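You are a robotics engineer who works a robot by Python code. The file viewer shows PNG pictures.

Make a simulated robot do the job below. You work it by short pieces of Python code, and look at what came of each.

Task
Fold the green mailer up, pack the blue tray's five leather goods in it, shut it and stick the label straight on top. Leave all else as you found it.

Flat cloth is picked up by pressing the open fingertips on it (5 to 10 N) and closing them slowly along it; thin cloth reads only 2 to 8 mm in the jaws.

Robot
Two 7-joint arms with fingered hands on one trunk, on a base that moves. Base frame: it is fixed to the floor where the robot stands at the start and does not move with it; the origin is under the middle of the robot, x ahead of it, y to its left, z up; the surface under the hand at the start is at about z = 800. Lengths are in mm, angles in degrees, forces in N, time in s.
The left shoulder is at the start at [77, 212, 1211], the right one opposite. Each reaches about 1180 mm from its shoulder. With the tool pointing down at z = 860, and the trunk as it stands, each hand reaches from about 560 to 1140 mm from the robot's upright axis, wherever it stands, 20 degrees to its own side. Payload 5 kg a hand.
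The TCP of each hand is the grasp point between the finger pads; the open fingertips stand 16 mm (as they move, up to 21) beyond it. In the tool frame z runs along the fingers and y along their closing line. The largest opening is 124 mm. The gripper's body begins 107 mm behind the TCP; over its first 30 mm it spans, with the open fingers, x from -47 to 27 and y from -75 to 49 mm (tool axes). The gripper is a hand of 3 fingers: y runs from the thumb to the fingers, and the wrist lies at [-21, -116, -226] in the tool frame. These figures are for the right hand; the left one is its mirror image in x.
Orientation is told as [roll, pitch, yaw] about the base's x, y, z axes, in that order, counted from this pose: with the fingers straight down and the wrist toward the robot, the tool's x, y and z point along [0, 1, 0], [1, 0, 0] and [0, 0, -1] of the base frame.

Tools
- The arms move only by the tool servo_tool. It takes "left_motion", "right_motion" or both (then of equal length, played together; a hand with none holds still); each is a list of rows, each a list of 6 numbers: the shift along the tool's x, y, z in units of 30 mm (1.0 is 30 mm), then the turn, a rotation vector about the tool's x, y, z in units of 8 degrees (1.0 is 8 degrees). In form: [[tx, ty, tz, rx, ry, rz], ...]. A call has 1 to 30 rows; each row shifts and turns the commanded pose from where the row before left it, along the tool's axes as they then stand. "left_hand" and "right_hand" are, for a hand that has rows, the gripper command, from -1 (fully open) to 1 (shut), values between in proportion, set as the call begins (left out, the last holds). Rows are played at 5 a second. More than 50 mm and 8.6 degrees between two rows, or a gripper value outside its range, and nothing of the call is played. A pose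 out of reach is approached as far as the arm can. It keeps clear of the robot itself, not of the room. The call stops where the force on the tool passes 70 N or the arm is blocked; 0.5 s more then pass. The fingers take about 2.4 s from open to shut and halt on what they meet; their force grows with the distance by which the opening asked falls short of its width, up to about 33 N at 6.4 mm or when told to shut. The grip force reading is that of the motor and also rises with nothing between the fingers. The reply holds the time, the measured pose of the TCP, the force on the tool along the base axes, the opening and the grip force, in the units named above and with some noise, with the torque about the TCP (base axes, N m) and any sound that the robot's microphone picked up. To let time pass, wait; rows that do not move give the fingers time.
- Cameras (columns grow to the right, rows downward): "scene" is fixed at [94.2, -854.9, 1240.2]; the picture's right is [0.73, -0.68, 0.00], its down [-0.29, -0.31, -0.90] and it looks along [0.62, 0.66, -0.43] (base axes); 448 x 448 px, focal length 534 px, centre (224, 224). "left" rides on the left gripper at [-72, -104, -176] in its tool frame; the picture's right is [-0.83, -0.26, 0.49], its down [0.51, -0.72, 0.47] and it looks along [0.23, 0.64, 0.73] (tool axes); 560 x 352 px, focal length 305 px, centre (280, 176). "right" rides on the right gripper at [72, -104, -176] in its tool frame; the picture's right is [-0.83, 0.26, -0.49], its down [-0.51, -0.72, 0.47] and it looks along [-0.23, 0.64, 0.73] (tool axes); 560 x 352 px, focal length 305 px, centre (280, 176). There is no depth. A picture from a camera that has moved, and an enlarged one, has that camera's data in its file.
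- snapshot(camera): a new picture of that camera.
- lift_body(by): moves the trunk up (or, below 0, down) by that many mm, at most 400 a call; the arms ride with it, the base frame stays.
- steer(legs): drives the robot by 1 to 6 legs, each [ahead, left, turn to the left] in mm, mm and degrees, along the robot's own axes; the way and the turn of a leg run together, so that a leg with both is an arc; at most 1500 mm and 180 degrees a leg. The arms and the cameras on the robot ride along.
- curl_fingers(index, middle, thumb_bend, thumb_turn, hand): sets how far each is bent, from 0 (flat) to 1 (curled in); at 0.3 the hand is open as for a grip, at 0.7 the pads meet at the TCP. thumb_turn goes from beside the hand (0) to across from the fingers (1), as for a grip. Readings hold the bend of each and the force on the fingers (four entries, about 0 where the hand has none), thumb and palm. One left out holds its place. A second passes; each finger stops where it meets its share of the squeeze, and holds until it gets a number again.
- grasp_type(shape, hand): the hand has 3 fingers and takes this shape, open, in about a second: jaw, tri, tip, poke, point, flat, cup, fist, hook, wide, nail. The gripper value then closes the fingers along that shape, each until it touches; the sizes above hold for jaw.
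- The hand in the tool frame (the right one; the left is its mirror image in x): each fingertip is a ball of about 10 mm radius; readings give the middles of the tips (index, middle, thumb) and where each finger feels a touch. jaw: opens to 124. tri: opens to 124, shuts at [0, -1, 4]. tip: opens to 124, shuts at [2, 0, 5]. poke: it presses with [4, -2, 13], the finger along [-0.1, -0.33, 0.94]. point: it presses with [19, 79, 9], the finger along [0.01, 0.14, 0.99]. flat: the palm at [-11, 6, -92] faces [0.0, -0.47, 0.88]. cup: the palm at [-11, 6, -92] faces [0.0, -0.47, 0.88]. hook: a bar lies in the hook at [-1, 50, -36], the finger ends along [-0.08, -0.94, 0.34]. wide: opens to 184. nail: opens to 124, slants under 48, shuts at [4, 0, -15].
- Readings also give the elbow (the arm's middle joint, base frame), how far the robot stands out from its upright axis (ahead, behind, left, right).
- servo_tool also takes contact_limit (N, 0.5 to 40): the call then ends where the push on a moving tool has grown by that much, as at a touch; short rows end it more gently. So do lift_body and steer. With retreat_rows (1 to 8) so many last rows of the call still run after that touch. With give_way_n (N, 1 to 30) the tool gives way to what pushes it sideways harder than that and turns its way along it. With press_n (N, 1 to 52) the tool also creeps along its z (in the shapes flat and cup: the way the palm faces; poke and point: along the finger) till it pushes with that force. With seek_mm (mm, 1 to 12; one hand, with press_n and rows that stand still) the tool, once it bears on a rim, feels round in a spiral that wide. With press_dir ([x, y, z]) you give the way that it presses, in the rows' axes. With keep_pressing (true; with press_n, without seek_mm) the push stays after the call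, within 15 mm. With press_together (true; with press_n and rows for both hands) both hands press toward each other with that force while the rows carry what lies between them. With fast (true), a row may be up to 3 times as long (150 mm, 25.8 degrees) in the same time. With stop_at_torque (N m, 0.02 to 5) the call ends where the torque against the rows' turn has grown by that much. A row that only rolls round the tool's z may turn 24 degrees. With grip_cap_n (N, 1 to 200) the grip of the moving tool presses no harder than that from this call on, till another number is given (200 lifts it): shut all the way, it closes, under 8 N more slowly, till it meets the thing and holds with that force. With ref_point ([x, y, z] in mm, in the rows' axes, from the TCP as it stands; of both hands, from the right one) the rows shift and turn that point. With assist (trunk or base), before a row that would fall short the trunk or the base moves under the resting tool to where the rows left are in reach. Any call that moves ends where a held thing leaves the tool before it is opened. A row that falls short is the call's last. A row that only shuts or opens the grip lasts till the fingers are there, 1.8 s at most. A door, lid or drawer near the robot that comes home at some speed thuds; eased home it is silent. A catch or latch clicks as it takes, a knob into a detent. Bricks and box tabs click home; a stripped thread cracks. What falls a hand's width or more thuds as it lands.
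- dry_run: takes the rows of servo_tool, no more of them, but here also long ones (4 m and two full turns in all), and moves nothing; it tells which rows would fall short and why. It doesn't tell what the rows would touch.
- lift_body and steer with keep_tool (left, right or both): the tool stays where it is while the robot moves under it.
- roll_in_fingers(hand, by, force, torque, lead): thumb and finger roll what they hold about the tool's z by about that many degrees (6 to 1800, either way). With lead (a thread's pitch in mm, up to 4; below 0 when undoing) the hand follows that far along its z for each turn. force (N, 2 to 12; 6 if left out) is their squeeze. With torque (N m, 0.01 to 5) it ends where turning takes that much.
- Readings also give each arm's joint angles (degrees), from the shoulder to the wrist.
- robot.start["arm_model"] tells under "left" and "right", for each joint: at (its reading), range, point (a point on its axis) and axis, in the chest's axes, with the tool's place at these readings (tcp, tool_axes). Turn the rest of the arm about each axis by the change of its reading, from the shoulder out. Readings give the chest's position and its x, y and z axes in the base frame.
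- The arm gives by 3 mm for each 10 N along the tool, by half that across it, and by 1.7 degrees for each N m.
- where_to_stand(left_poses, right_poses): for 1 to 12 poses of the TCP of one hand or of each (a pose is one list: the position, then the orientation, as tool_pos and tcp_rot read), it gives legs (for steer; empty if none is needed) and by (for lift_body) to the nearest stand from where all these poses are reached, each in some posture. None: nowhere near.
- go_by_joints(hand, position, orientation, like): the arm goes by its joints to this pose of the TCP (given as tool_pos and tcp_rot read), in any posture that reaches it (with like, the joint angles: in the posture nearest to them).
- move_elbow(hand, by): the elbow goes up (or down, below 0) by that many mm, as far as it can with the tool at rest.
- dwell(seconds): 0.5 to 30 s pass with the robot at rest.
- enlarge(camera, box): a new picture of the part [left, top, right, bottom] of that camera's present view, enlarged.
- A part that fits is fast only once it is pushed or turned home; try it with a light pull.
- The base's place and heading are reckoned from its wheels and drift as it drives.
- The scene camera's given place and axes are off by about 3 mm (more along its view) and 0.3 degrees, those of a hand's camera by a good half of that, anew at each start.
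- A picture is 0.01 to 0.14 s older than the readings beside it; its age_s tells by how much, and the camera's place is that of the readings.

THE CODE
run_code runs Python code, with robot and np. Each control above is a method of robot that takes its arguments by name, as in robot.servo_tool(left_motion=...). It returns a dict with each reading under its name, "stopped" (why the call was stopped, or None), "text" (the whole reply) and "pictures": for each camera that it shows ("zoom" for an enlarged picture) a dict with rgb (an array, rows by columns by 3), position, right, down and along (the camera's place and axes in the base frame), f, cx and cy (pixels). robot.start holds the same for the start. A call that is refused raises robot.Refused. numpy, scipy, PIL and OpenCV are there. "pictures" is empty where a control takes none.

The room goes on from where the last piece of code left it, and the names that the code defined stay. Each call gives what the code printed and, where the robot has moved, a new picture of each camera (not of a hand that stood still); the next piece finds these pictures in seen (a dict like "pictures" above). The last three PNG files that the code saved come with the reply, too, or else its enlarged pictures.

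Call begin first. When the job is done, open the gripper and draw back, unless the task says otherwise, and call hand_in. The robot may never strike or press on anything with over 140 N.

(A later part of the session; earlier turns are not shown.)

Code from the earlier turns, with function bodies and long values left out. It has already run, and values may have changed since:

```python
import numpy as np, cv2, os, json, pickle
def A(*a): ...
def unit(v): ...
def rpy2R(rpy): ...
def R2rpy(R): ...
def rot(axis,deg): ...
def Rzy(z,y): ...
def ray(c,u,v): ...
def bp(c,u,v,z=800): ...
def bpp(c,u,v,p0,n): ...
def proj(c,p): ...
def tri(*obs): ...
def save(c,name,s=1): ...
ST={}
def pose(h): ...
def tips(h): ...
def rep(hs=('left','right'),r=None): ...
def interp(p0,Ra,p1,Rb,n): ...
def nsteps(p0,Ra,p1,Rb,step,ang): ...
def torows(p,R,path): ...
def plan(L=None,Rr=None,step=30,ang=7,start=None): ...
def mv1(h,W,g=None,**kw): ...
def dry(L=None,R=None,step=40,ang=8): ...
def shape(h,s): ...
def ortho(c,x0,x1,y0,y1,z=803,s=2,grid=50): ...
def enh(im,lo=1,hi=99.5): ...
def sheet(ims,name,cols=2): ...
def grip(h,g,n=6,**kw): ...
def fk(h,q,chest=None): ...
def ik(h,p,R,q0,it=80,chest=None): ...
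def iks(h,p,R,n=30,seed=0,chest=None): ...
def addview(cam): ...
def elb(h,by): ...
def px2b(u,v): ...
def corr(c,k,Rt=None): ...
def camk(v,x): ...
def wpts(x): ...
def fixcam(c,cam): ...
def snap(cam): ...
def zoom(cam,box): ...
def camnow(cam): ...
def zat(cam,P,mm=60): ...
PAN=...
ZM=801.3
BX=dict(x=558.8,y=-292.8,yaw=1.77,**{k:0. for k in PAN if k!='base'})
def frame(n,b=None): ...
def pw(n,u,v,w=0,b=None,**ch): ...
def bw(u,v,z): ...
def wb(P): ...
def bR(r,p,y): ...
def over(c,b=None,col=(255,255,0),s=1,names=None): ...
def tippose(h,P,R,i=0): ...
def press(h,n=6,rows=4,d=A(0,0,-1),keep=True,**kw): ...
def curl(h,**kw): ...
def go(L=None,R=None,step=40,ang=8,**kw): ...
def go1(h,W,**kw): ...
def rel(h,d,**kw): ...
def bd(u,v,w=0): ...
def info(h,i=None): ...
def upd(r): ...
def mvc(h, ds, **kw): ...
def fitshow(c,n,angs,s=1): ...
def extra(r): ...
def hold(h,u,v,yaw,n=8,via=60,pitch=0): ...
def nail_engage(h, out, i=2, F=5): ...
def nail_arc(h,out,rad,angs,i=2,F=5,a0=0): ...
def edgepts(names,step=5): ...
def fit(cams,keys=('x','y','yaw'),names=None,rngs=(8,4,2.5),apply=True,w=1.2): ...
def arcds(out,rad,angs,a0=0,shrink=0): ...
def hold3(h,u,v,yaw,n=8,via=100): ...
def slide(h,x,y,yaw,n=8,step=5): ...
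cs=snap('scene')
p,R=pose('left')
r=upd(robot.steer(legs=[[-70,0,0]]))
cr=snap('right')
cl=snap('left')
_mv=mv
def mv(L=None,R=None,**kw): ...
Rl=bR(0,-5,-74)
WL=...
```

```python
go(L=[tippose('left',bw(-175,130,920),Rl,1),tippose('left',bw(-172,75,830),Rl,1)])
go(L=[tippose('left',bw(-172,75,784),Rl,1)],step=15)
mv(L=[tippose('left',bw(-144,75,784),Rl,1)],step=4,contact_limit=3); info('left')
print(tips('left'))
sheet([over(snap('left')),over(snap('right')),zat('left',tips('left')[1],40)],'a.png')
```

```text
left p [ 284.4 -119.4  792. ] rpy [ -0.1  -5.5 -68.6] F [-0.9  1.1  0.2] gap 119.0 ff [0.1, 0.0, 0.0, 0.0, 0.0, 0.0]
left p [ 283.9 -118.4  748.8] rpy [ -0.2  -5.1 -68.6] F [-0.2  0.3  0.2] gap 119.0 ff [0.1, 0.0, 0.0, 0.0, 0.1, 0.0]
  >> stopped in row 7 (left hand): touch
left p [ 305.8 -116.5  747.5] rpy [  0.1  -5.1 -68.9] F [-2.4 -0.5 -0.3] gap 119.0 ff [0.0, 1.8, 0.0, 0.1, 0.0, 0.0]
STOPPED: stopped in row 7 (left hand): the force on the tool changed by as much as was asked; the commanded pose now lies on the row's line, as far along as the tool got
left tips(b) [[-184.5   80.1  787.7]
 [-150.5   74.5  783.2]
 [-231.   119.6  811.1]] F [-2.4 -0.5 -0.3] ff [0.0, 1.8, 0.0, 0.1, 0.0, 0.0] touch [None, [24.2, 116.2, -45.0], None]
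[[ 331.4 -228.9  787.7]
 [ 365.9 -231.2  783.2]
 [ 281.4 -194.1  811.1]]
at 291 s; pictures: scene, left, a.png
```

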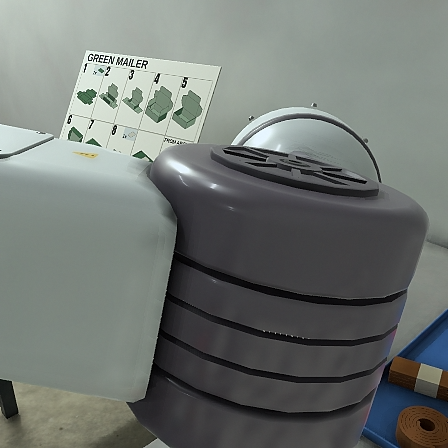

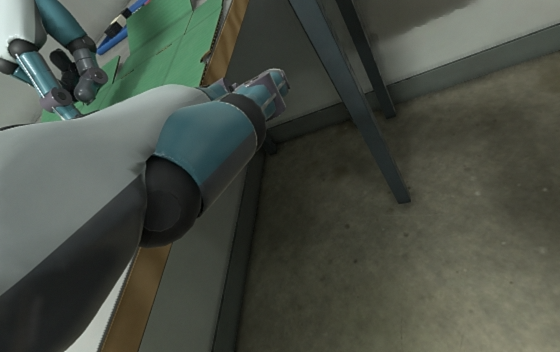

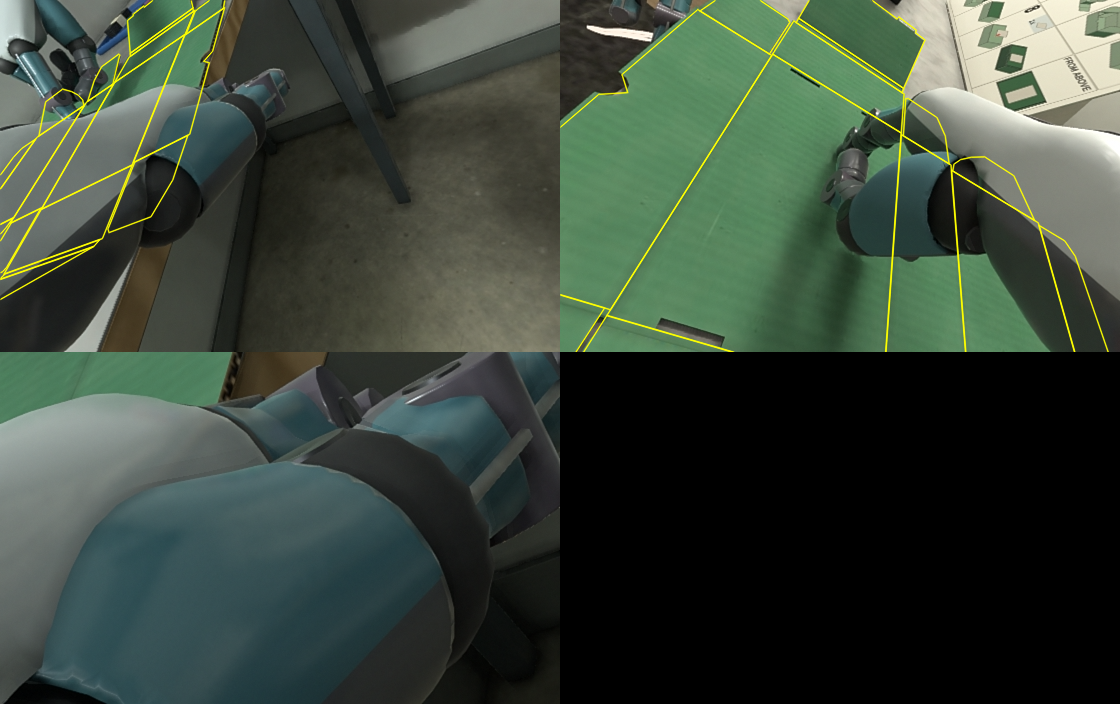

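```python
mv(L=[tippose('left',bw(-172,75,784),Rl,1)],step=10,quiet=True)
Rf=bR(0,-26,-70)
dry(L=[tippose('left',bw(-172,75,781),Rf,1)])
go(L=[tippose('left',bw(-172,75,781),Rf,1)],step=15,ang=5)
print(ST['left_elbow'],fk('left',ST['left_joint angles'])[2][5])
r=mv(L=[tippose('left',bw(-143.5,75,781),Rf,1)],step=4,contact_limit=3); info('left',1)
if not r['stopped']:
    for u,z in[(-143.5,792),(-143,802),(-139,809),(-133,814),(-127,824)]:
        mv(L=[tippose('left',bw(u,75,z),Rf,1)],step=4,quiet=True); info('left',1)
sheet([over(snap('left')),over(snap('right'))],'a.png')
```

```text
every row is in reach
left fingertips at the last pose, as now bent (base frame): [[310.0, -234.0, 781.0], [344.0, -234.0, 782.0], [254.0, -198.0, 785.0]]
left p [ 285.  -142.   702.9] rpy [ -0.2 -25.9 -64.4] F [ 0.2 -0.6 -0.4] gap 119.0 ff [0.1, 0.0, 0.0, 0.1, 0.1, 0.1]
[29.8, 435.5, 962.4] [218.2  49.5 855.4]
left p [ 311.5 -139.7  700.7] rpy [ -0.1 -26.3 -64.5] F [0.2 0.1 0.5] gap 119.0 ff [0.0, 0.0, 0.0, 0.0, 0.0, 0.0]
left tips(b) [-145.3   75.3  780.5] F [0.2 0.1 0.5] ff [0.0, 0.0, 0.0, 0.0, 0.0, 0.0] touch None
left tips(b) [-143.2   74.4  787.9] F [-1.1  1.3 -1.4] ff [0.1, 1.5, 0.0, 0.0, 0.0, 0.0] touch [None, [20.1, 116.3, -49.8], None]
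left tips(b) [-143.    76.1  801.8] F [-1.2 -1.6 -2.1] ff [0.1, 2.0, 0.0, 0.0, 0.0, 0.1] touch [None, [20.5, 116.1, -43.0], None]
left tips(b) [-137.7   77.1  810.7] F [-2.7  1.7 -3.6] ff [0.1, 3.9, 0.0, 0.0, 0.0, 0.0] touch [None, [21.0, 117.9, -48.8], None]
left tips(b) [-135.9   71.6  819.3] F [-3.7  0.6 -3. ] ff [0.0, 4.6, 0.0, 0.0, 0.0, 0.1] touch [None, [20.9, 122.3, -52.9], None]
left tips(b) [-126.6   73.9  820.5] F [-3.1 -1.2 -3.3] ff [0.0, 3.8, 0.0, 0.0, 0.1, 0.0] touch [None, [21.0, 107.3, -58.4], None]
at 302 s; pictures: scene, right, left, a.png
```

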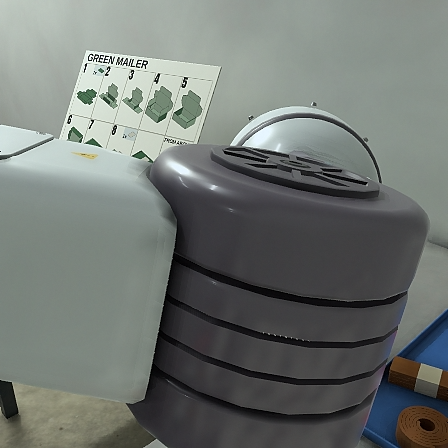

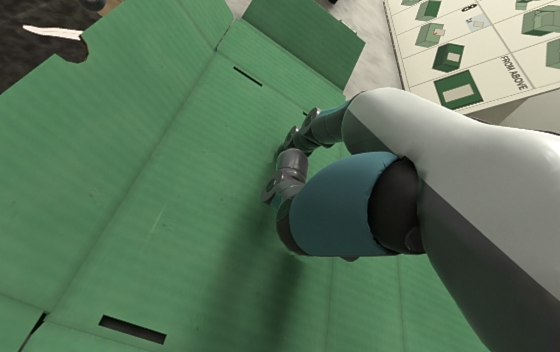

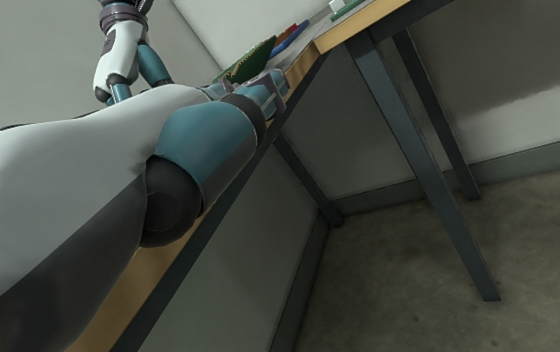

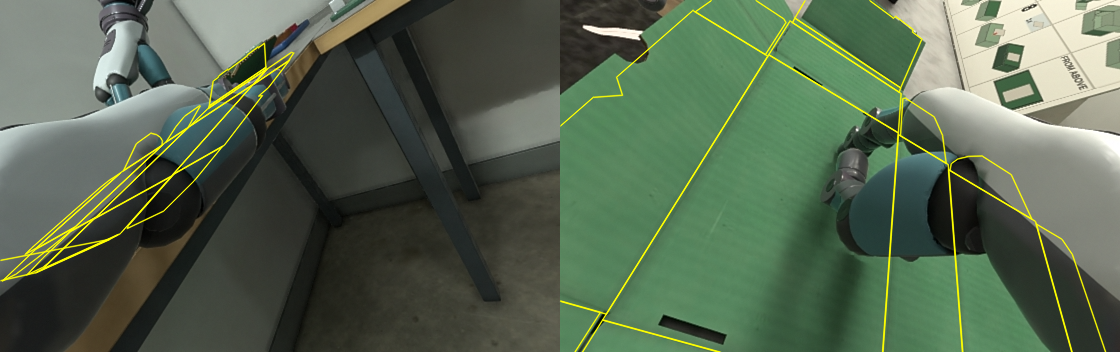

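```python
press('right',20)
BX['F']=33; BX['yaw']-=2
fit([snap('right')],keys=('x','y','yaw','F'),rngs=(8,5,4,3))
def ballF(th,r=55,d=12,v=55):
    t=np.radians(th); return bw(-76-r*np.cos(t)-d*np.sin(t),v,ZM+r*np.sin(t)-d*np.cos(t))
W=[tippose('left',ballF(th,v=v),bR(0,pit,-66),1) for th,v,pit in[(45,70,-23),(55,62,-18),(65,55,-13),(75,50,-9),(85,45,-5)]]
mv(L=W,step=6,ang=3); info('left',1)
BX['F']=85
cr=snap('right'); cl=snap('left')
fit([cr,cl],keys=('x','y','yaw','F'),rngs=(8,5,4,3))
sheet([over(cl),over(cr)],'a.png')
```

```text
right p [ 555.7 -325.3  805.3] rpy [-0.1 -2.5 89.9] F [ 3.1 -1.1 16.9] gap 119.0 ff [16.6, 0.0, 0.1, 0.0, 0.0, 0.0]
fit {'x': 523.3, 'y': -291.8, 'yaw': 4.6, 'F': 41.0} n [34] med 0.16
left p [ 351.4 -151.8  826.7] rpy [  0.   -5.7 -61.9] F [-3.2 -0.6  1. ] gap 119.0 ff [0.0, 3.1, 0.0, 0.1, 0.0, 0.1]
left tips(b) [-96.1  44.1 859.2] F [-3.2 -0.6  1. ] ff [0.0, 3.1, 0.0, 0.1, 0.0, 0.1] touch [None, [21.2, 139.0, -20.0], None]
fit {'x': 524.7, 'y': -291.9, 'yaw': 4.8, 'F': 82.8} n [31, 16] med 0.23
at 307 s; pictures: scene, right, left, a.png
```

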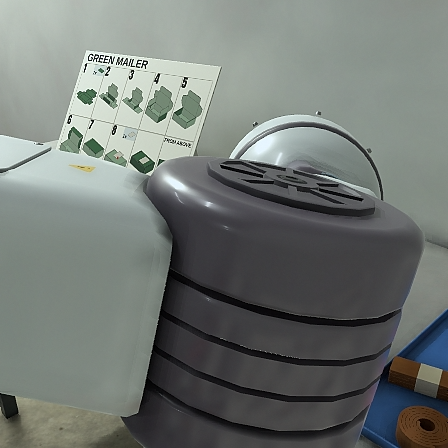

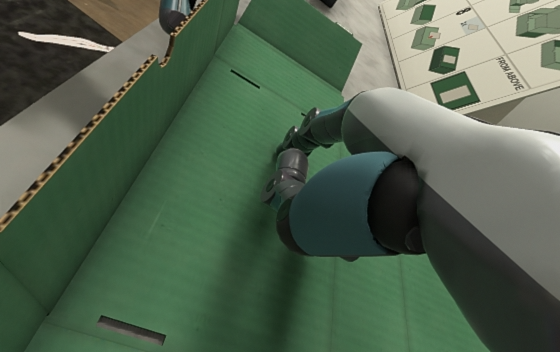

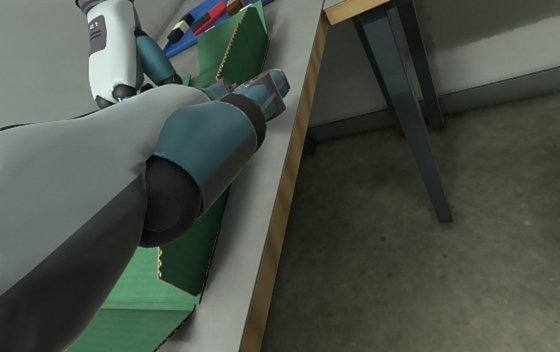

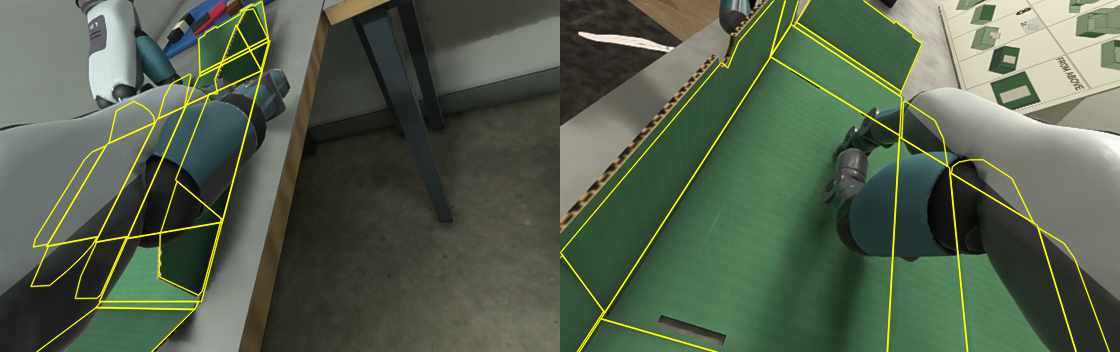

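```python
W=[tippose('left',ballF(th,v=45,d=11),bR(0,-5,-66),1) for th in(95,103,110,116)]
mv(L=W,step=5,ang=3); info('left',1)
BX['F']=114
cr=snap('right'); cl=snap('left')
i1=fitshow(cr,'F',[105,115,125]); i0=fitshow(cl,'F',[105,115,125])
mv(L=[tippose('left',ballF(th,v=45,d=11),bR(0,-5,-66),1) for th in(100,85,70)],step=10,ang=3); info('left',1)
cr=snap('right'); cl=snap('left')
sheet([i0,i1,fitshow(cl,'F',[80,90,100]),fitshow(cr,'F',[80,90,100])],'a.png')
```

```text
left p [ 384.6 -146.2  823.5] rpy [  0.2  -5.  -61.9] F [-3.5 -0.6  0.4] gap 119.0 ff [0.0, 3.6, 0.0, 0.1, 0.0, 0.0]
left tips(b) [-62.8  45.2 859.1] F [-3.5 -0.6  0.4] ff [0.0, 3.6, 0.0, 0.1, 0.0, 0.0] touch [None, [21.5, 141.4, -22.5], None]
left p [ 343.8 -153.   812.7] rpy [ -0.3  -4.6 -59.8] F [-0.8  0.1 -0.2] gap 119.0 ff [0.0, 0.1, 0.0, 0.0, 0.0, 0.0]
left tips(b) [-99.1  45.1 845.6] F [-0.8  0.1 -0.2] ff [0.0, 0.1, 0.0, 0.0, 0.0, 0.0] touch None
at 311 s; pictures: scene, right, left, a.png
```

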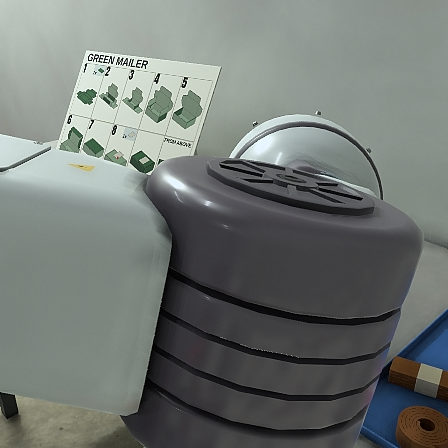

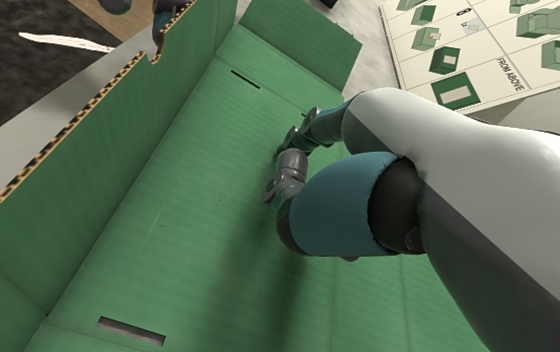

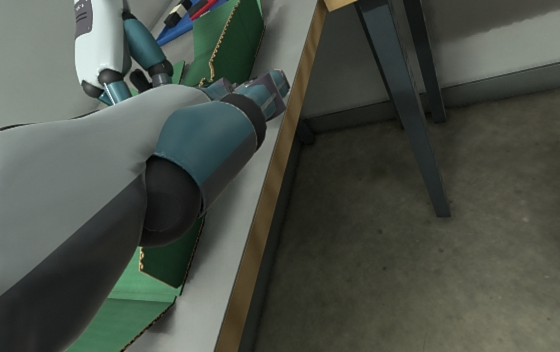

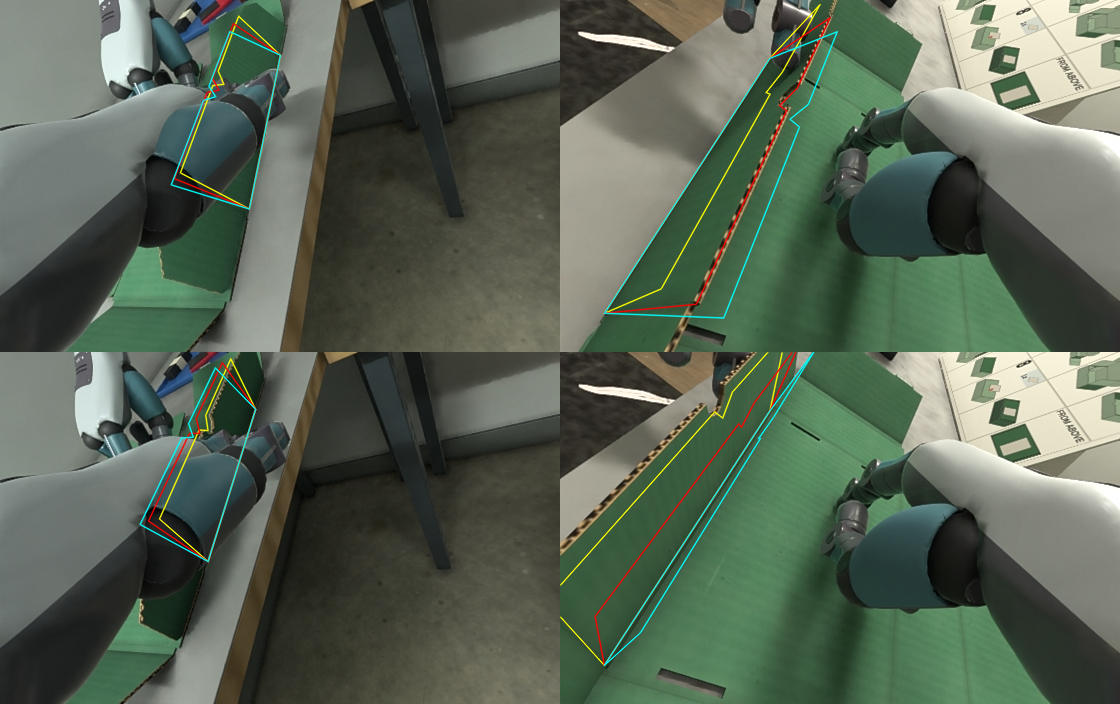

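```python
def edgeang(c,n,u,v,lo=0,hi=180):
    # hinge angle of panel n at which its free edge passes through pixel (u,v)
    par,hp,o,P=PAN[n]; P=np.array(P,float); o=A(*o); rad=((P-A(*hp))@o).max(); t=A(-o[1],o[0]); best=None
    for a in np.arange(lo,hi,0.25):
        b=dict(BX); b[n]=a; q=A(*hp)+o*rad; m=(P@t).mean()-q@t
        U=proj(c,np.array([pw(n,*(q+t*(m+s)),0,b) for s in(-30,30)])); d=unit(U[1]-U[0]); e=abs((u-U[0][0])*d[1]-(v-U[0][1])*d[0])
        if best is None or e<best[0]: best=(e,a)
    return best[1]
print(edgeang(cr,'F',60,133,50,110))
def overF(th):
    mv(L=[tippose('left',ballF(t,v=45,d=11),bR(0,-5,-66),1) for t in list(range(85,int(th),10))+[th]],step=6,ang=3,quiet=True,hold=2); info('left',1)
    c1=snap('right')
    mv(L=[tippose('left',ballF(t,v=45,d=11),bR(0,-5,-66),1) for t in(115,100,85,70)],step=10,ang=3,quiet=True); info('left',1)
    return c1,snap('right')
c1,c2_=overF(132)
sheet([fitshow(c1,'F',[125,130,135]),fitshow(c2_,'F',[85,90,95])],'a.png')
```

```text
73.25
left tips(b) [-51.5  42.7 851.5] F [-4.8  0.3  1. ] ff [0.1, 4.4, 0.0, 0.0, 0.0, 0.0] touch [None, [19.7, 137.5, -21.3], None]
left tips(b) [-102.6   46.6  848.6] F [ 0.5 -0.4  0.2] ff [0.0, 0.1, 0.0, 0.0, 0.1, 0.1] touch None
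at 316 s; pictures: scene, left, a.png
```

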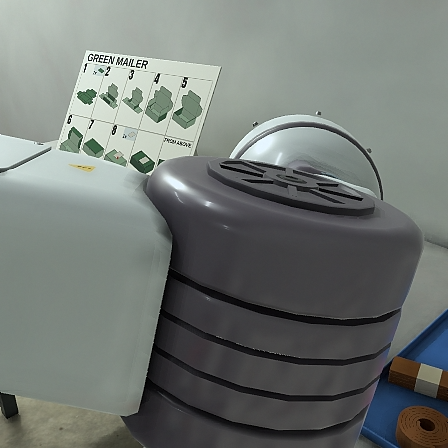

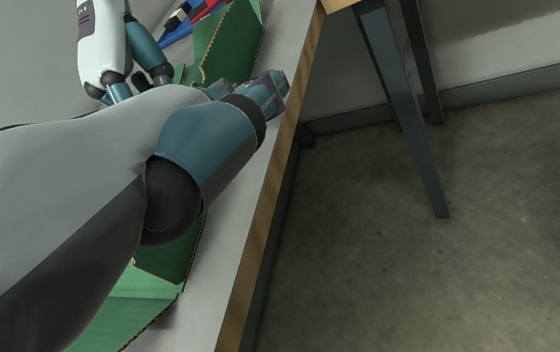

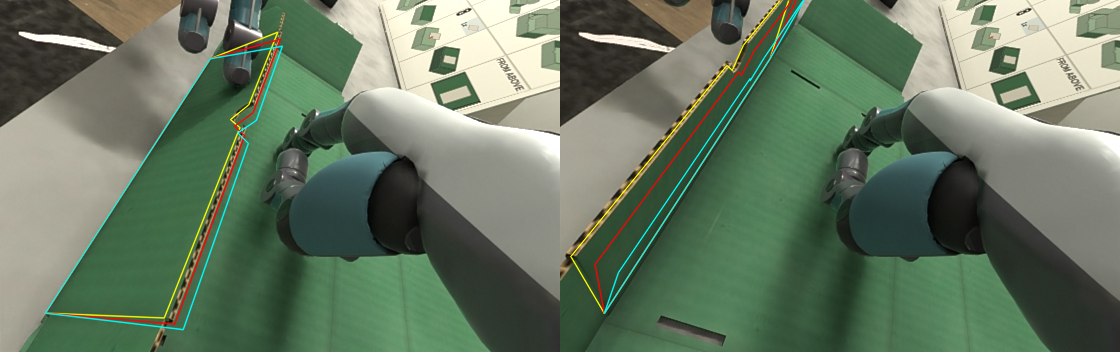

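```python
c1,c2_=overF(140)
sheet([fitshow(c1,'F',[130,135,140]),fitshow(c2_,'F',[85,90,95])],'a.png')
```

```text
left tips(b) [-42.9  42.3 846.5] F [-5.3  0.2  1.9] ff [0.0, 5.0, 0.0, 0.0, 0.1, 0.1] touch [None, [19.6, 132.7, -17.0], None]
left tips(b) [-103.2   45.2  848.8] F [ 0.4  0.5 -0.4] ff [0.0, 0.0, 0.1, 0.0, 0.0, 0.0] touch None
at 322 s; pictures: scene, right, a.png
```

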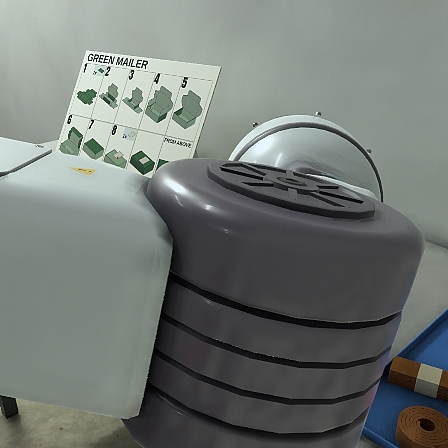

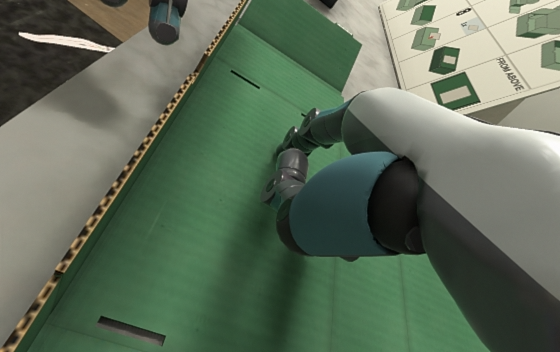

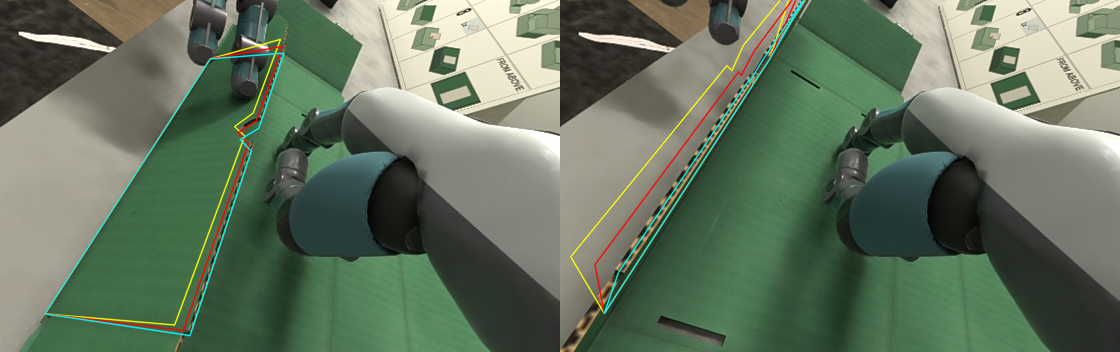

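```python
BX['F']=94
p,R=pose('left'); mv(L=[(p+A(-15,30,90),R),(A(450,-40,1000),bR(0,0,-70))],quiet=True)
p,R=pose('right'); mv(R=[(p+A(0,0,60),R),(A(620,-450,980),bR(0,0,80))],quiet=True)
shape('left','point')
curl('right',index=0.0,middle=1.0,thumb_bend=1.0,thumb_turn=1.0)
cr=snap('right'); cl=snap('left')
fit([cr,cl],keys=('x','y','yaw','F'),rngs=(8,5,4,3))
sheet([over(cl,s=1.5),over(cr,s=1.5)],'a.png',cols=1)
print(ST['right_fingertips'])
save(zat('left',tips('right')[0]+A(0,-60,0),110),'b.png')
```

```text
right bend [0.02, 1.0, 1.0, 0.92] tips [[16.1, 115.6, -27.6], [-14.1, -9.5, -69.4], [14.7, 42.1, -42.5]]
fit {'x': 525.1, 'y': -291.9, 'yaw': 4.7, 'F': 94.1} n [111, 118] med 0.29
[[16.1, 115.6, -27.6], [-14.1, -9.5, -69.4], [14.7, 42.1, -42.5]]
at 329 s; pictures: scene, right, left, a.png, b.png
```

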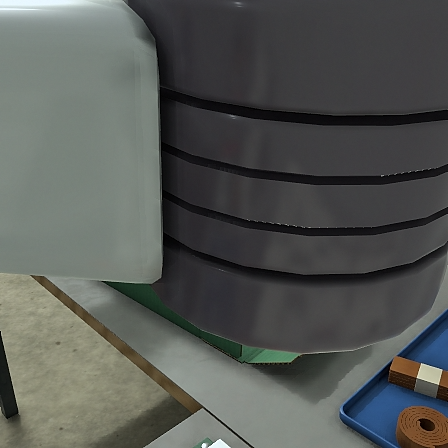

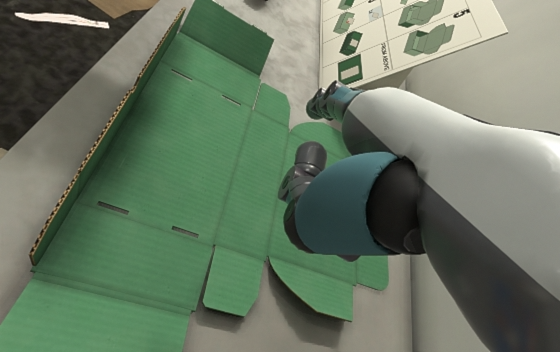

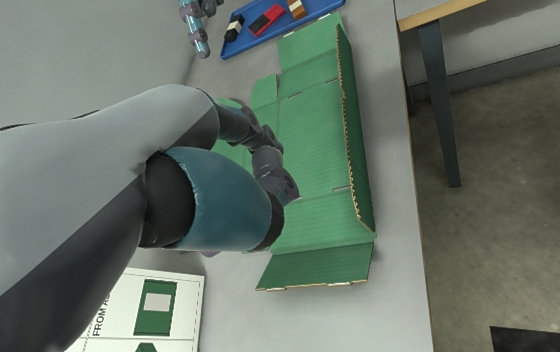

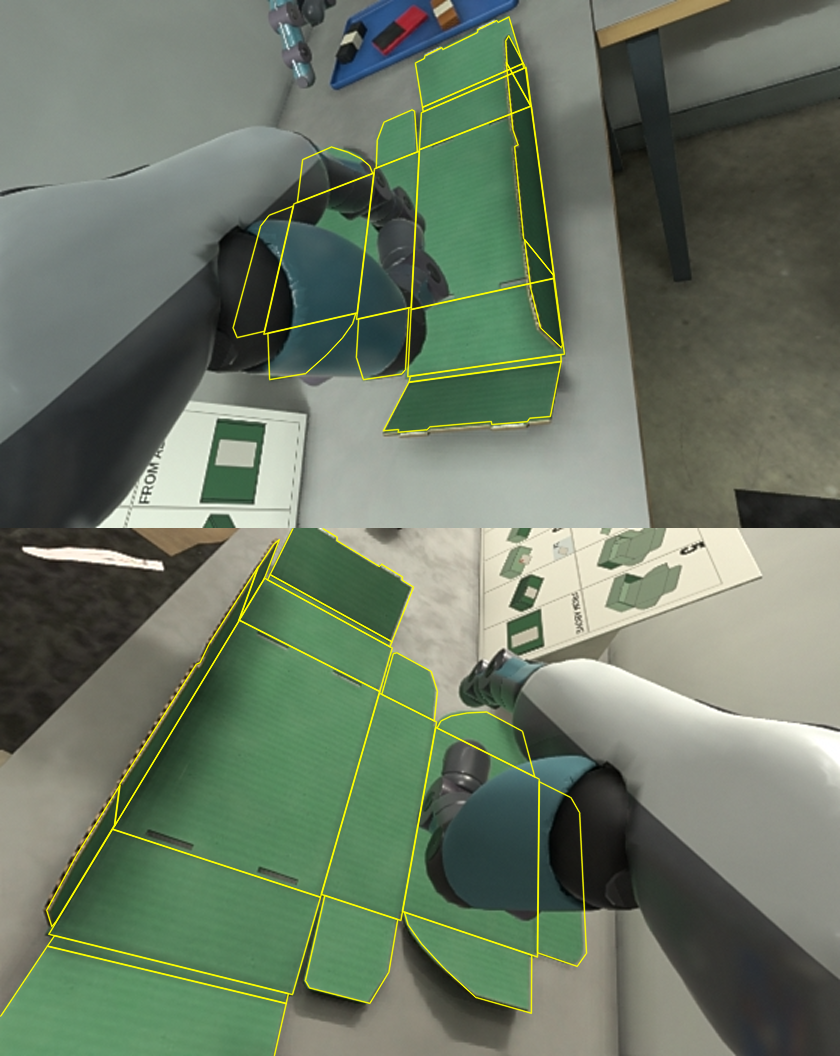

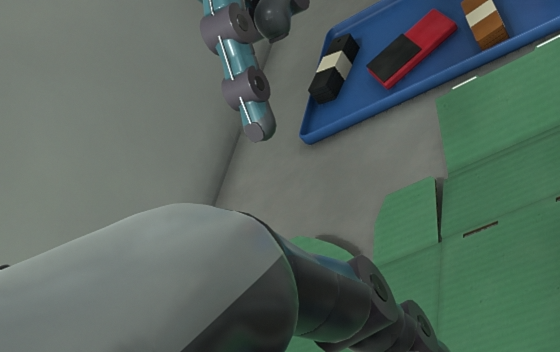

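```python
Rl=bR(0,-18,-88)
go(L=[tippose('left',bw(-35,95,940),Rl),tippose('left',bw(-35,95,818),Rl)],step=25)
rel('left',[0,0,-10],step=2,contact_limit=2,quiet=True); press('left',22); info('left')
def ballB(al,r,v):
    t=np.radians(al); return bw(76+r*np.cos(t),v,ZM+r*np.sin(t))
for y0 in(70,80):
    dry(R=[tippose('right',bw(235,-195,880),bR(0,3,y0)),tippose('right',bw(235,-195,812),bR(0,3,y0)),tippose('right',bw(235,-140,812),bR(0,3,y0)),tippose('right',ballB(20,160,-90),bR(0,0,85)),tippose('right',ballB(45,160,-80),bR(0,0,95)),tippose('right',ballB(100,160,-20),bR(0,0,110)),tippose('right',ballB(90,56,60),bR(0,0,110))])
```

```text
left p [ 492.6 -125.6  794.4] rpy [  0.1 -17.9 -83.4] F [0.7 0.3 0. ] gap 0.2 ff [0.0, 0.1, 0.0, 0.2, 0.1, 0.0]
  >> stopped in row 5 (left hand): touch
left p [ 491.5 -126.3  780.1] rpy [ -0.3 -20.3 -83.3] F [ 0.   5.4 15.2] gap 0.3 ff [15.7, 0.0, 0.1, 0.1, 0.3, 0.0]
left tips(b) [[-36.4  91.6 809.5]
 [ -6.9 199.9 843.3]
 [-41.8 142.9 824.3]] F [ 0.   5.4 15.2] ff [15.7, 0.0, 0.1, 0.1, 0.3, 0.0] touch [[-19.4, 79.0, 4.6], None, [-21.1, 7.5, -22.2]]
every row is in reach
right fingertips at the last pose, as now bent (base frame): [[596.0, -225.0, 857.0], [678.0, -328.0, 896.0], [629.0, -293.0, 869.0]]
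right hand would fall short: row 7, 8, 9 (row 7: the arm is stretched; short by 20.0 mm and 0.0 degrees; another posture of the arm reaches the last pose; with assist the robot looks for a place from which the rows are in reach)
right fingertips at the last pose, as now bent (base frame): [[596.0, -226.0, 857.0], [677.0, -328.0, 896.0], [629.0, -293.0, 869.0]]
at 336 s; pictures: scene, left
```

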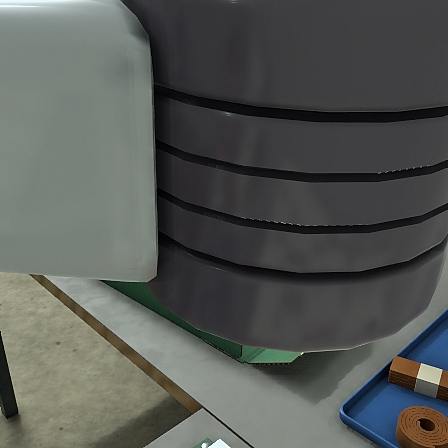

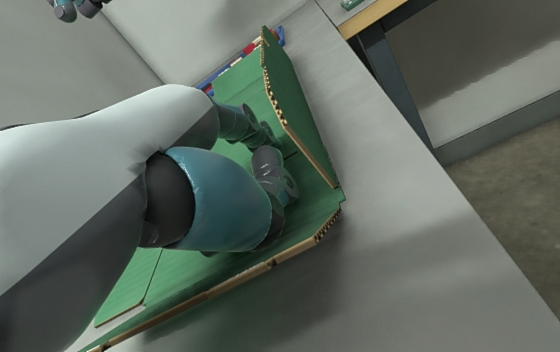

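```python
press('left',20,rows=8)
Rw=bR(0,3,68)
go(R=[tippose('right',bw(235,-192,880),Rw),tippose('right',bw(235,-192,818),Rw)],step=30)
r=mv(R=[tippose('right',bw(235,-192,811.5),Rw)],step=2,contact_limit=2); info('right')
def track(h,W,i=0,step=5,ang=3,fmax=7):
    for w in W:
        mv1(h,[w],step=step,ang=ang,quiet=True); info(h,i)
        if np.linalg.norm(ST[h+'_ft_force'])>fmax: print('force high'); return False
    return True
track('right',[tippose('right',bw(235,v,z),Rw) for v,z in[(-165,812),(-150,812),(-140,814),(-135,824),(-125,836)]])
sheet([over(snap('right')),snap('left')],'a.png')
```

```text
>> the left forearm leant on something, up to 6 N
left p [ 492.4 -126.6  780.1] rpy [ -0.4 -20.9 -83.2] F [-1.9  2.3 21.6] gap 0.3 ff [19.7, 0.0, 0.0, 0.1, 1.7, 0.0]
  >> the left forearm leant on something, up to 8 N
  >> the left forearm leant on something, up to 5 N
right p [ 756.5 -583.2  796.3] rpy [-0.1  3.3 73. ] F [ 0.5 -0.4 -0.3] gap 60.6 ff [0.0, 0.0, 0.0, 0.0, 0.1, 0.1]
  >> the left forearm leant on something, up to 5 N
right p [ 757.6 -581.9  786.9] rpy [ 0.   3.1 72.4] F [ 1.1  1.2 -0.4] gap 60.6 ff [0.0, 0.0, 0.1, 0.0, 0.0, 0.0]
right tips(b) [[ 237.5 -190.9  809.9]
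 [ 218.9 -318.7  856.7]
 [ 211.2 -261.5  827.1]] F [ 1.1  1.2 -0.4] ff [0.0, 0.0, 0.1, 0.0, 0.0, 0.0] touch None
  >> the left forearm leant on something, up to 5 N
right tips(b) [ 235.  -166.6  813.4] F [0.  1.3 0.4] ff [0.1, 0.1, 0.0, 0.0, 0.1, 0.1] touch None
  >> the left forearm leant on something, up to 5 N
right tips(b) [ 233.4 -155.5  808.3] F [0.4 0.7 1.5] ff [1.5, 0.0, 0.1, 0.0, 0.0, 0.0] touch [[14.2, 112.2, -15.4], None, None]
right tips(b) [ 239.9 -136.9  817.5] F [-0.6  0.4 -0.5] ff [1.1, 0.0, 0.0, 0.0, 0.0, 0.1] touch [[20.1, 127.6, -44.8], None, None]
right tips(b) [ 250.1 -133.1  831.3] F [-0.9  0.1 -0.7] ff [1.1, 0.0, 0.1, 0.0, 0.1, 0.1] touch [[11.6, 100.2, -64.9], None, None]
right tips(b) [ 243.5 -126.2  839.2] F [ 0.4  0.6 -1.6] ff [1.0, 0.0, 0.0, 0.2, 0.0, 0.0] touch [[15.2, 97.9, -68.1], None, None]
at 350 s; pictures: scene, right, left, a.png
```

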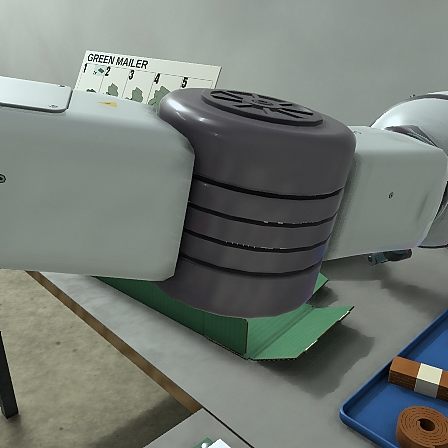

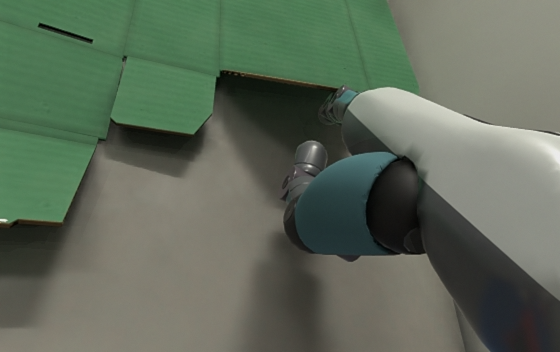

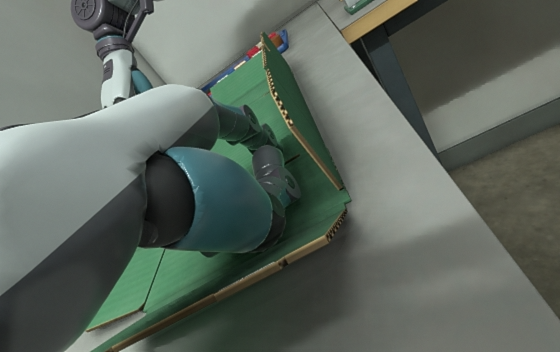

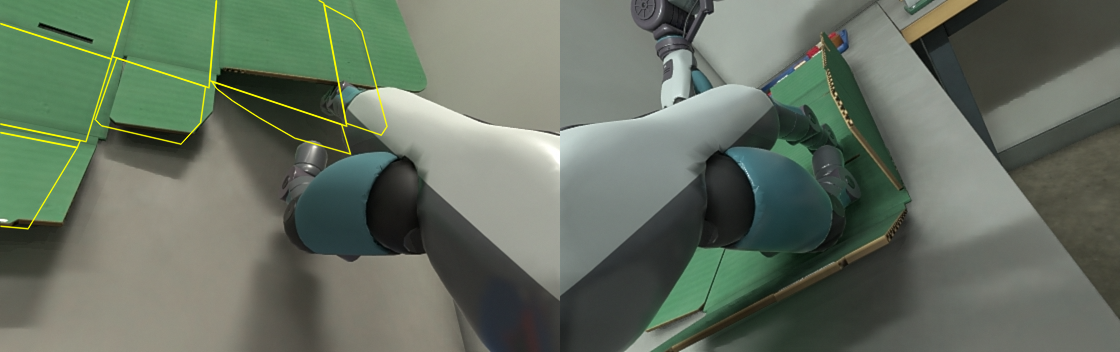

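```python
print(fk('left',ST['left_joint angles'])[2][3:],ST['left_elbow'],ST['left_joint angles'],ST['chest position'])
r=elb('left',150); extra(r)
print(fk('left',ST['left_joint angles'])[2][3:])
r=upd(robot.dwell(seconds=0.5)); extra(r); rep()
sheet([zoom('scene',[0,40,140,180]),snap('scene')],'a.png')
```

```text
[[165.4 359.4 961.9]
 [285.5 278.4 945.2]
 [493.5  61.8 950.1]
 [498.8  15.4 921.1]] [164.2, 360.3, 964.7] [70.0, 46.0, -56.7, 101.8, 101.6, -48.2, -53.9] [-103.7, -173.4, 1225.5]
elbow [226.3, 386.3, 1100.1] [99.7, 50.8, -97.2, 101.9, 129.7, -28.5, -68.8]
[[ 228.7  385.4 1100.9]
 [ 331.3  297.8 1045.4]
 [ 493.4   64.2  949. ]
 [ 498.9   17.9  919.9]]
left p [ 494.2 -126.1  781.4] rpy [ -0.4 -21.1 -82.9] F [ 0.4  2.7 20.7] gap 0.0 ff [20.9, 0.0, 0.0, 0.0, 0.0, 0.0]
right p [ 750.  -516.8  812.2] rpy [ 0.3  3.1 72.3] F [ 1.1 -2.  -0.4] gap 67.9 ff [2.6, 0.0, 0.0, 0.0, 0.0, 0.0]
at 353 s; pictures: scene, right, left, a.png
```

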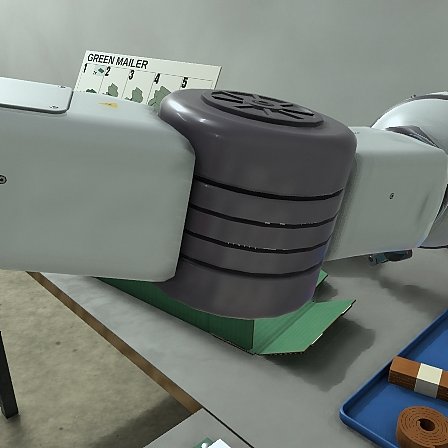

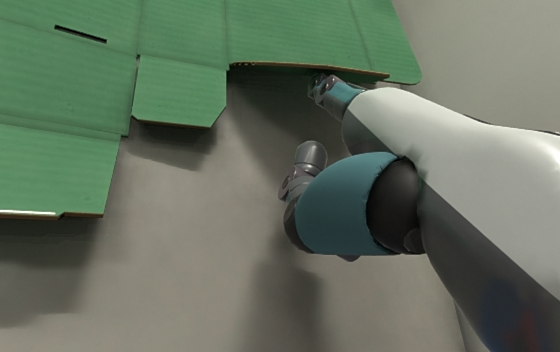

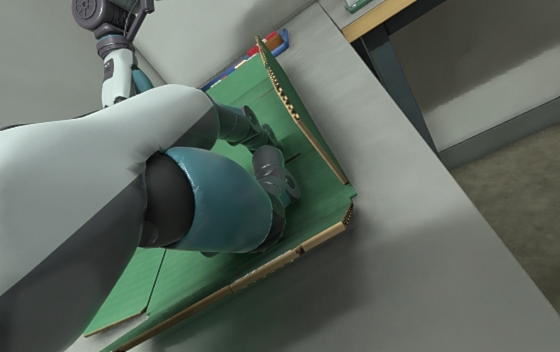

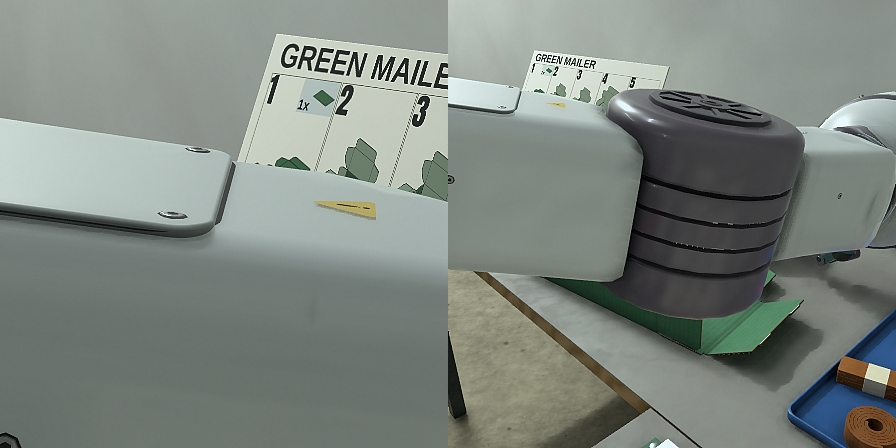

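```python
t=tips('left')[0]
BX['yaw']=9; BX['x'],BX['y']=(t-rot([0,0,1],9)@A(-36,93,0))[:2]; BX['B']=5; BX['L']=2; BX['Dr']=50
cr=snap('right'); cl=snap('left'); cs=snap('scene')
fit([cr,cl,cs],keys=('x','y','yaw'),names=['Sr','Mr','Ir','F','FEr','FEl','Il'],rngs=(10,6,4,3))
fit([cr],keys=('B','L'),names=['B','L','T','BEr'],rngs=(14,8,4))
sheet([over(cr),over(cl),over(cs)],'a.png'); info('right',0); info('left',0)
```

```text
fit {'x': 532.0, 'y': -287.1, 'yaw': 9.0} n [14, 50, 30] med 0.21
fit {'B': 7.8, 'L': -4.2} n [8] med 0.11
right tips(b) [ 215.5 -136.5  844.9] F [ 1.1 -2.  -0.4] ff [2.6, 0.0, 0.0, 0.0, 0.0, 0.0] touch [[30.7, 136.4, -42.0], None, None]
left tips(b) [-33.9  93.6 809.8] F [ 0.4  2.7 20.7] ff [20.9, 0.0, 0.0, 0.0, 0.0, 0.0] touch [[-19.4, 74.4, 6.5], None, None]
at 353 s; pictures: a.png
```

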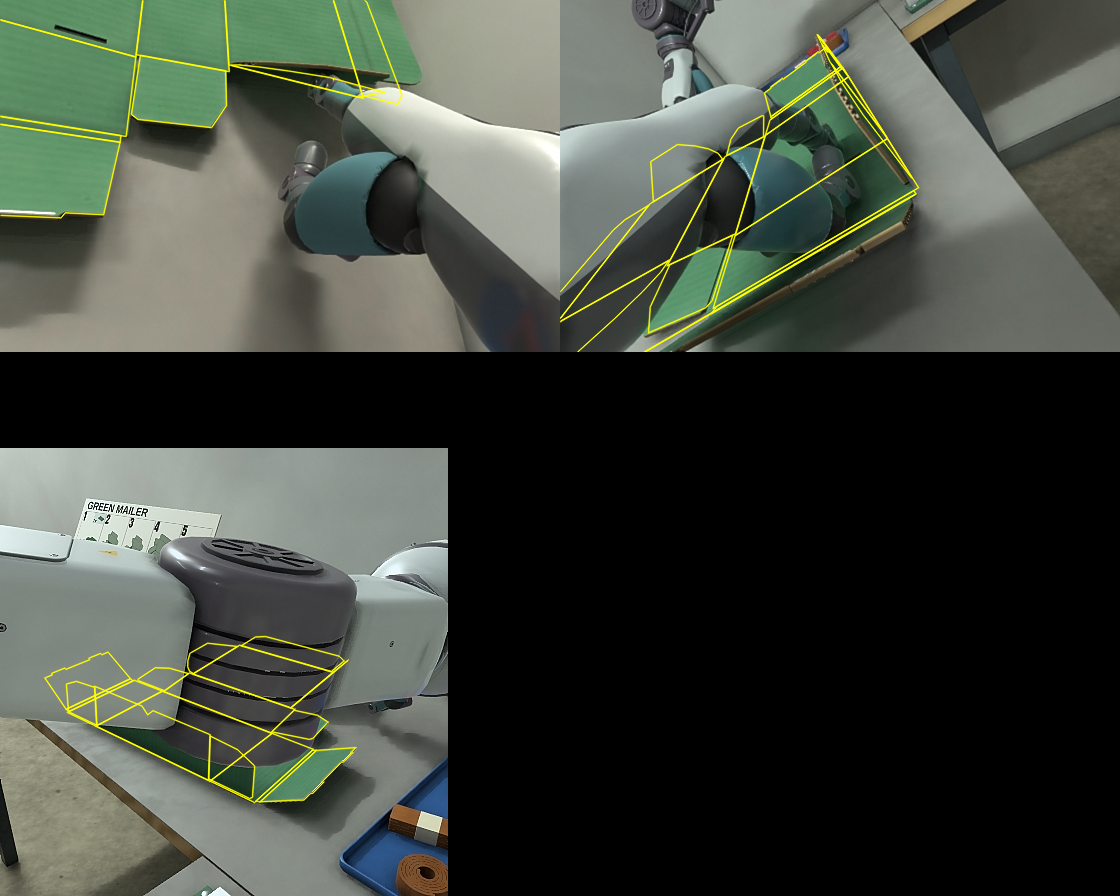

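```python
press('left',24,rows=6)
Rw=bR(0,3,63)
track('right',[tippose('right',bw(215,v,z),Rw) for v,z in[(-145,828),(-142,816),(-130,813.5),(-118,813.5),(-106,814),(-94,816),(-84,822)]])
cr=snap('right'); cl=snap('left'); cs=snap('scene')
BX.update(B=10,L=3,Dr=35)
fit([cr,cl,cs],keys=('x','y','yaw'),names=['Sr','Mr','Ir','F','FEr','FEl','Il'],rngs=(10,6,4,3))
sheet([over(cr),over(cl),cr,over(cs)],'a.png')
```

```text
left p [ 492.8 -125.8  780.8] rpy [ -0.5 -21.5 -82.8] F [ 1.   2.1 24.1] gap 0.0 ff [23.4, 0.1, 0.1, 0.1, 0.2, 0.0]
right tips(b) [ 217.9 -143.5  829.3] F [-0.3 -1.2 -1.3] ff [1.7, 0.1, 0.1, 0.0, 0.0, 0.1] touch [[12.7, 129.7, -47.4], None, None]
right tips(b) [ 215.4 -145.6  811.5] F [-0.5 -0.3 -0.7] ff [0.4, 0.0, 0.0, 0.0, 0.1, 0.0] touch [[12.3, 110.1, -50.4], None, None]
right tips(b) [ 218.7 -127.8  818.8] F [-0.5 -0.5 -1. ] ff [0.8, 0.0, 0.0, 0.1, 0.1, 0.0] touch [[15.8, 112.1, -63.4], None, None]
right tips(b) [ 214.  -113.4  816. ] F [ 0.  -0.1 -1.8] ff [1.3, 0.1, 0.0, 0.1, 0.1, 0.1] touch [[19.8, 129.2, -48.5], None, None]
right tips(b) [ 202.7 -110.9  807.8] F [-3.3 -1.   3.7] ff [6.4, 0.1, 0.0, 0.0, 0.0, 0.1] touch [[18.9, 112.8, -17.1], None, None]
right tips(b) [203.6 -96.3 806.4] F [ 1.8 -3.3  5.6] ff [9.0, 0.1, 0.0, 0.0, 0.0, 0.0] touch [[23.1, 116.4, -21.4], None, None]
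right tips(b) [198.3 -83.5 812.4] F [ 5.  -3.9 -2.5] ff [6.4, 0.0, 0.1, 0.1, 0.0, 0.0] touch [[26.7, 109.0, -50.9], None, None]
fit {'x': 530.8, 'y': -293.9, 'yaw': 6.1} n [0, 6, 0] med 0.04
at 363 s; pictures: scene, right, a.png
```

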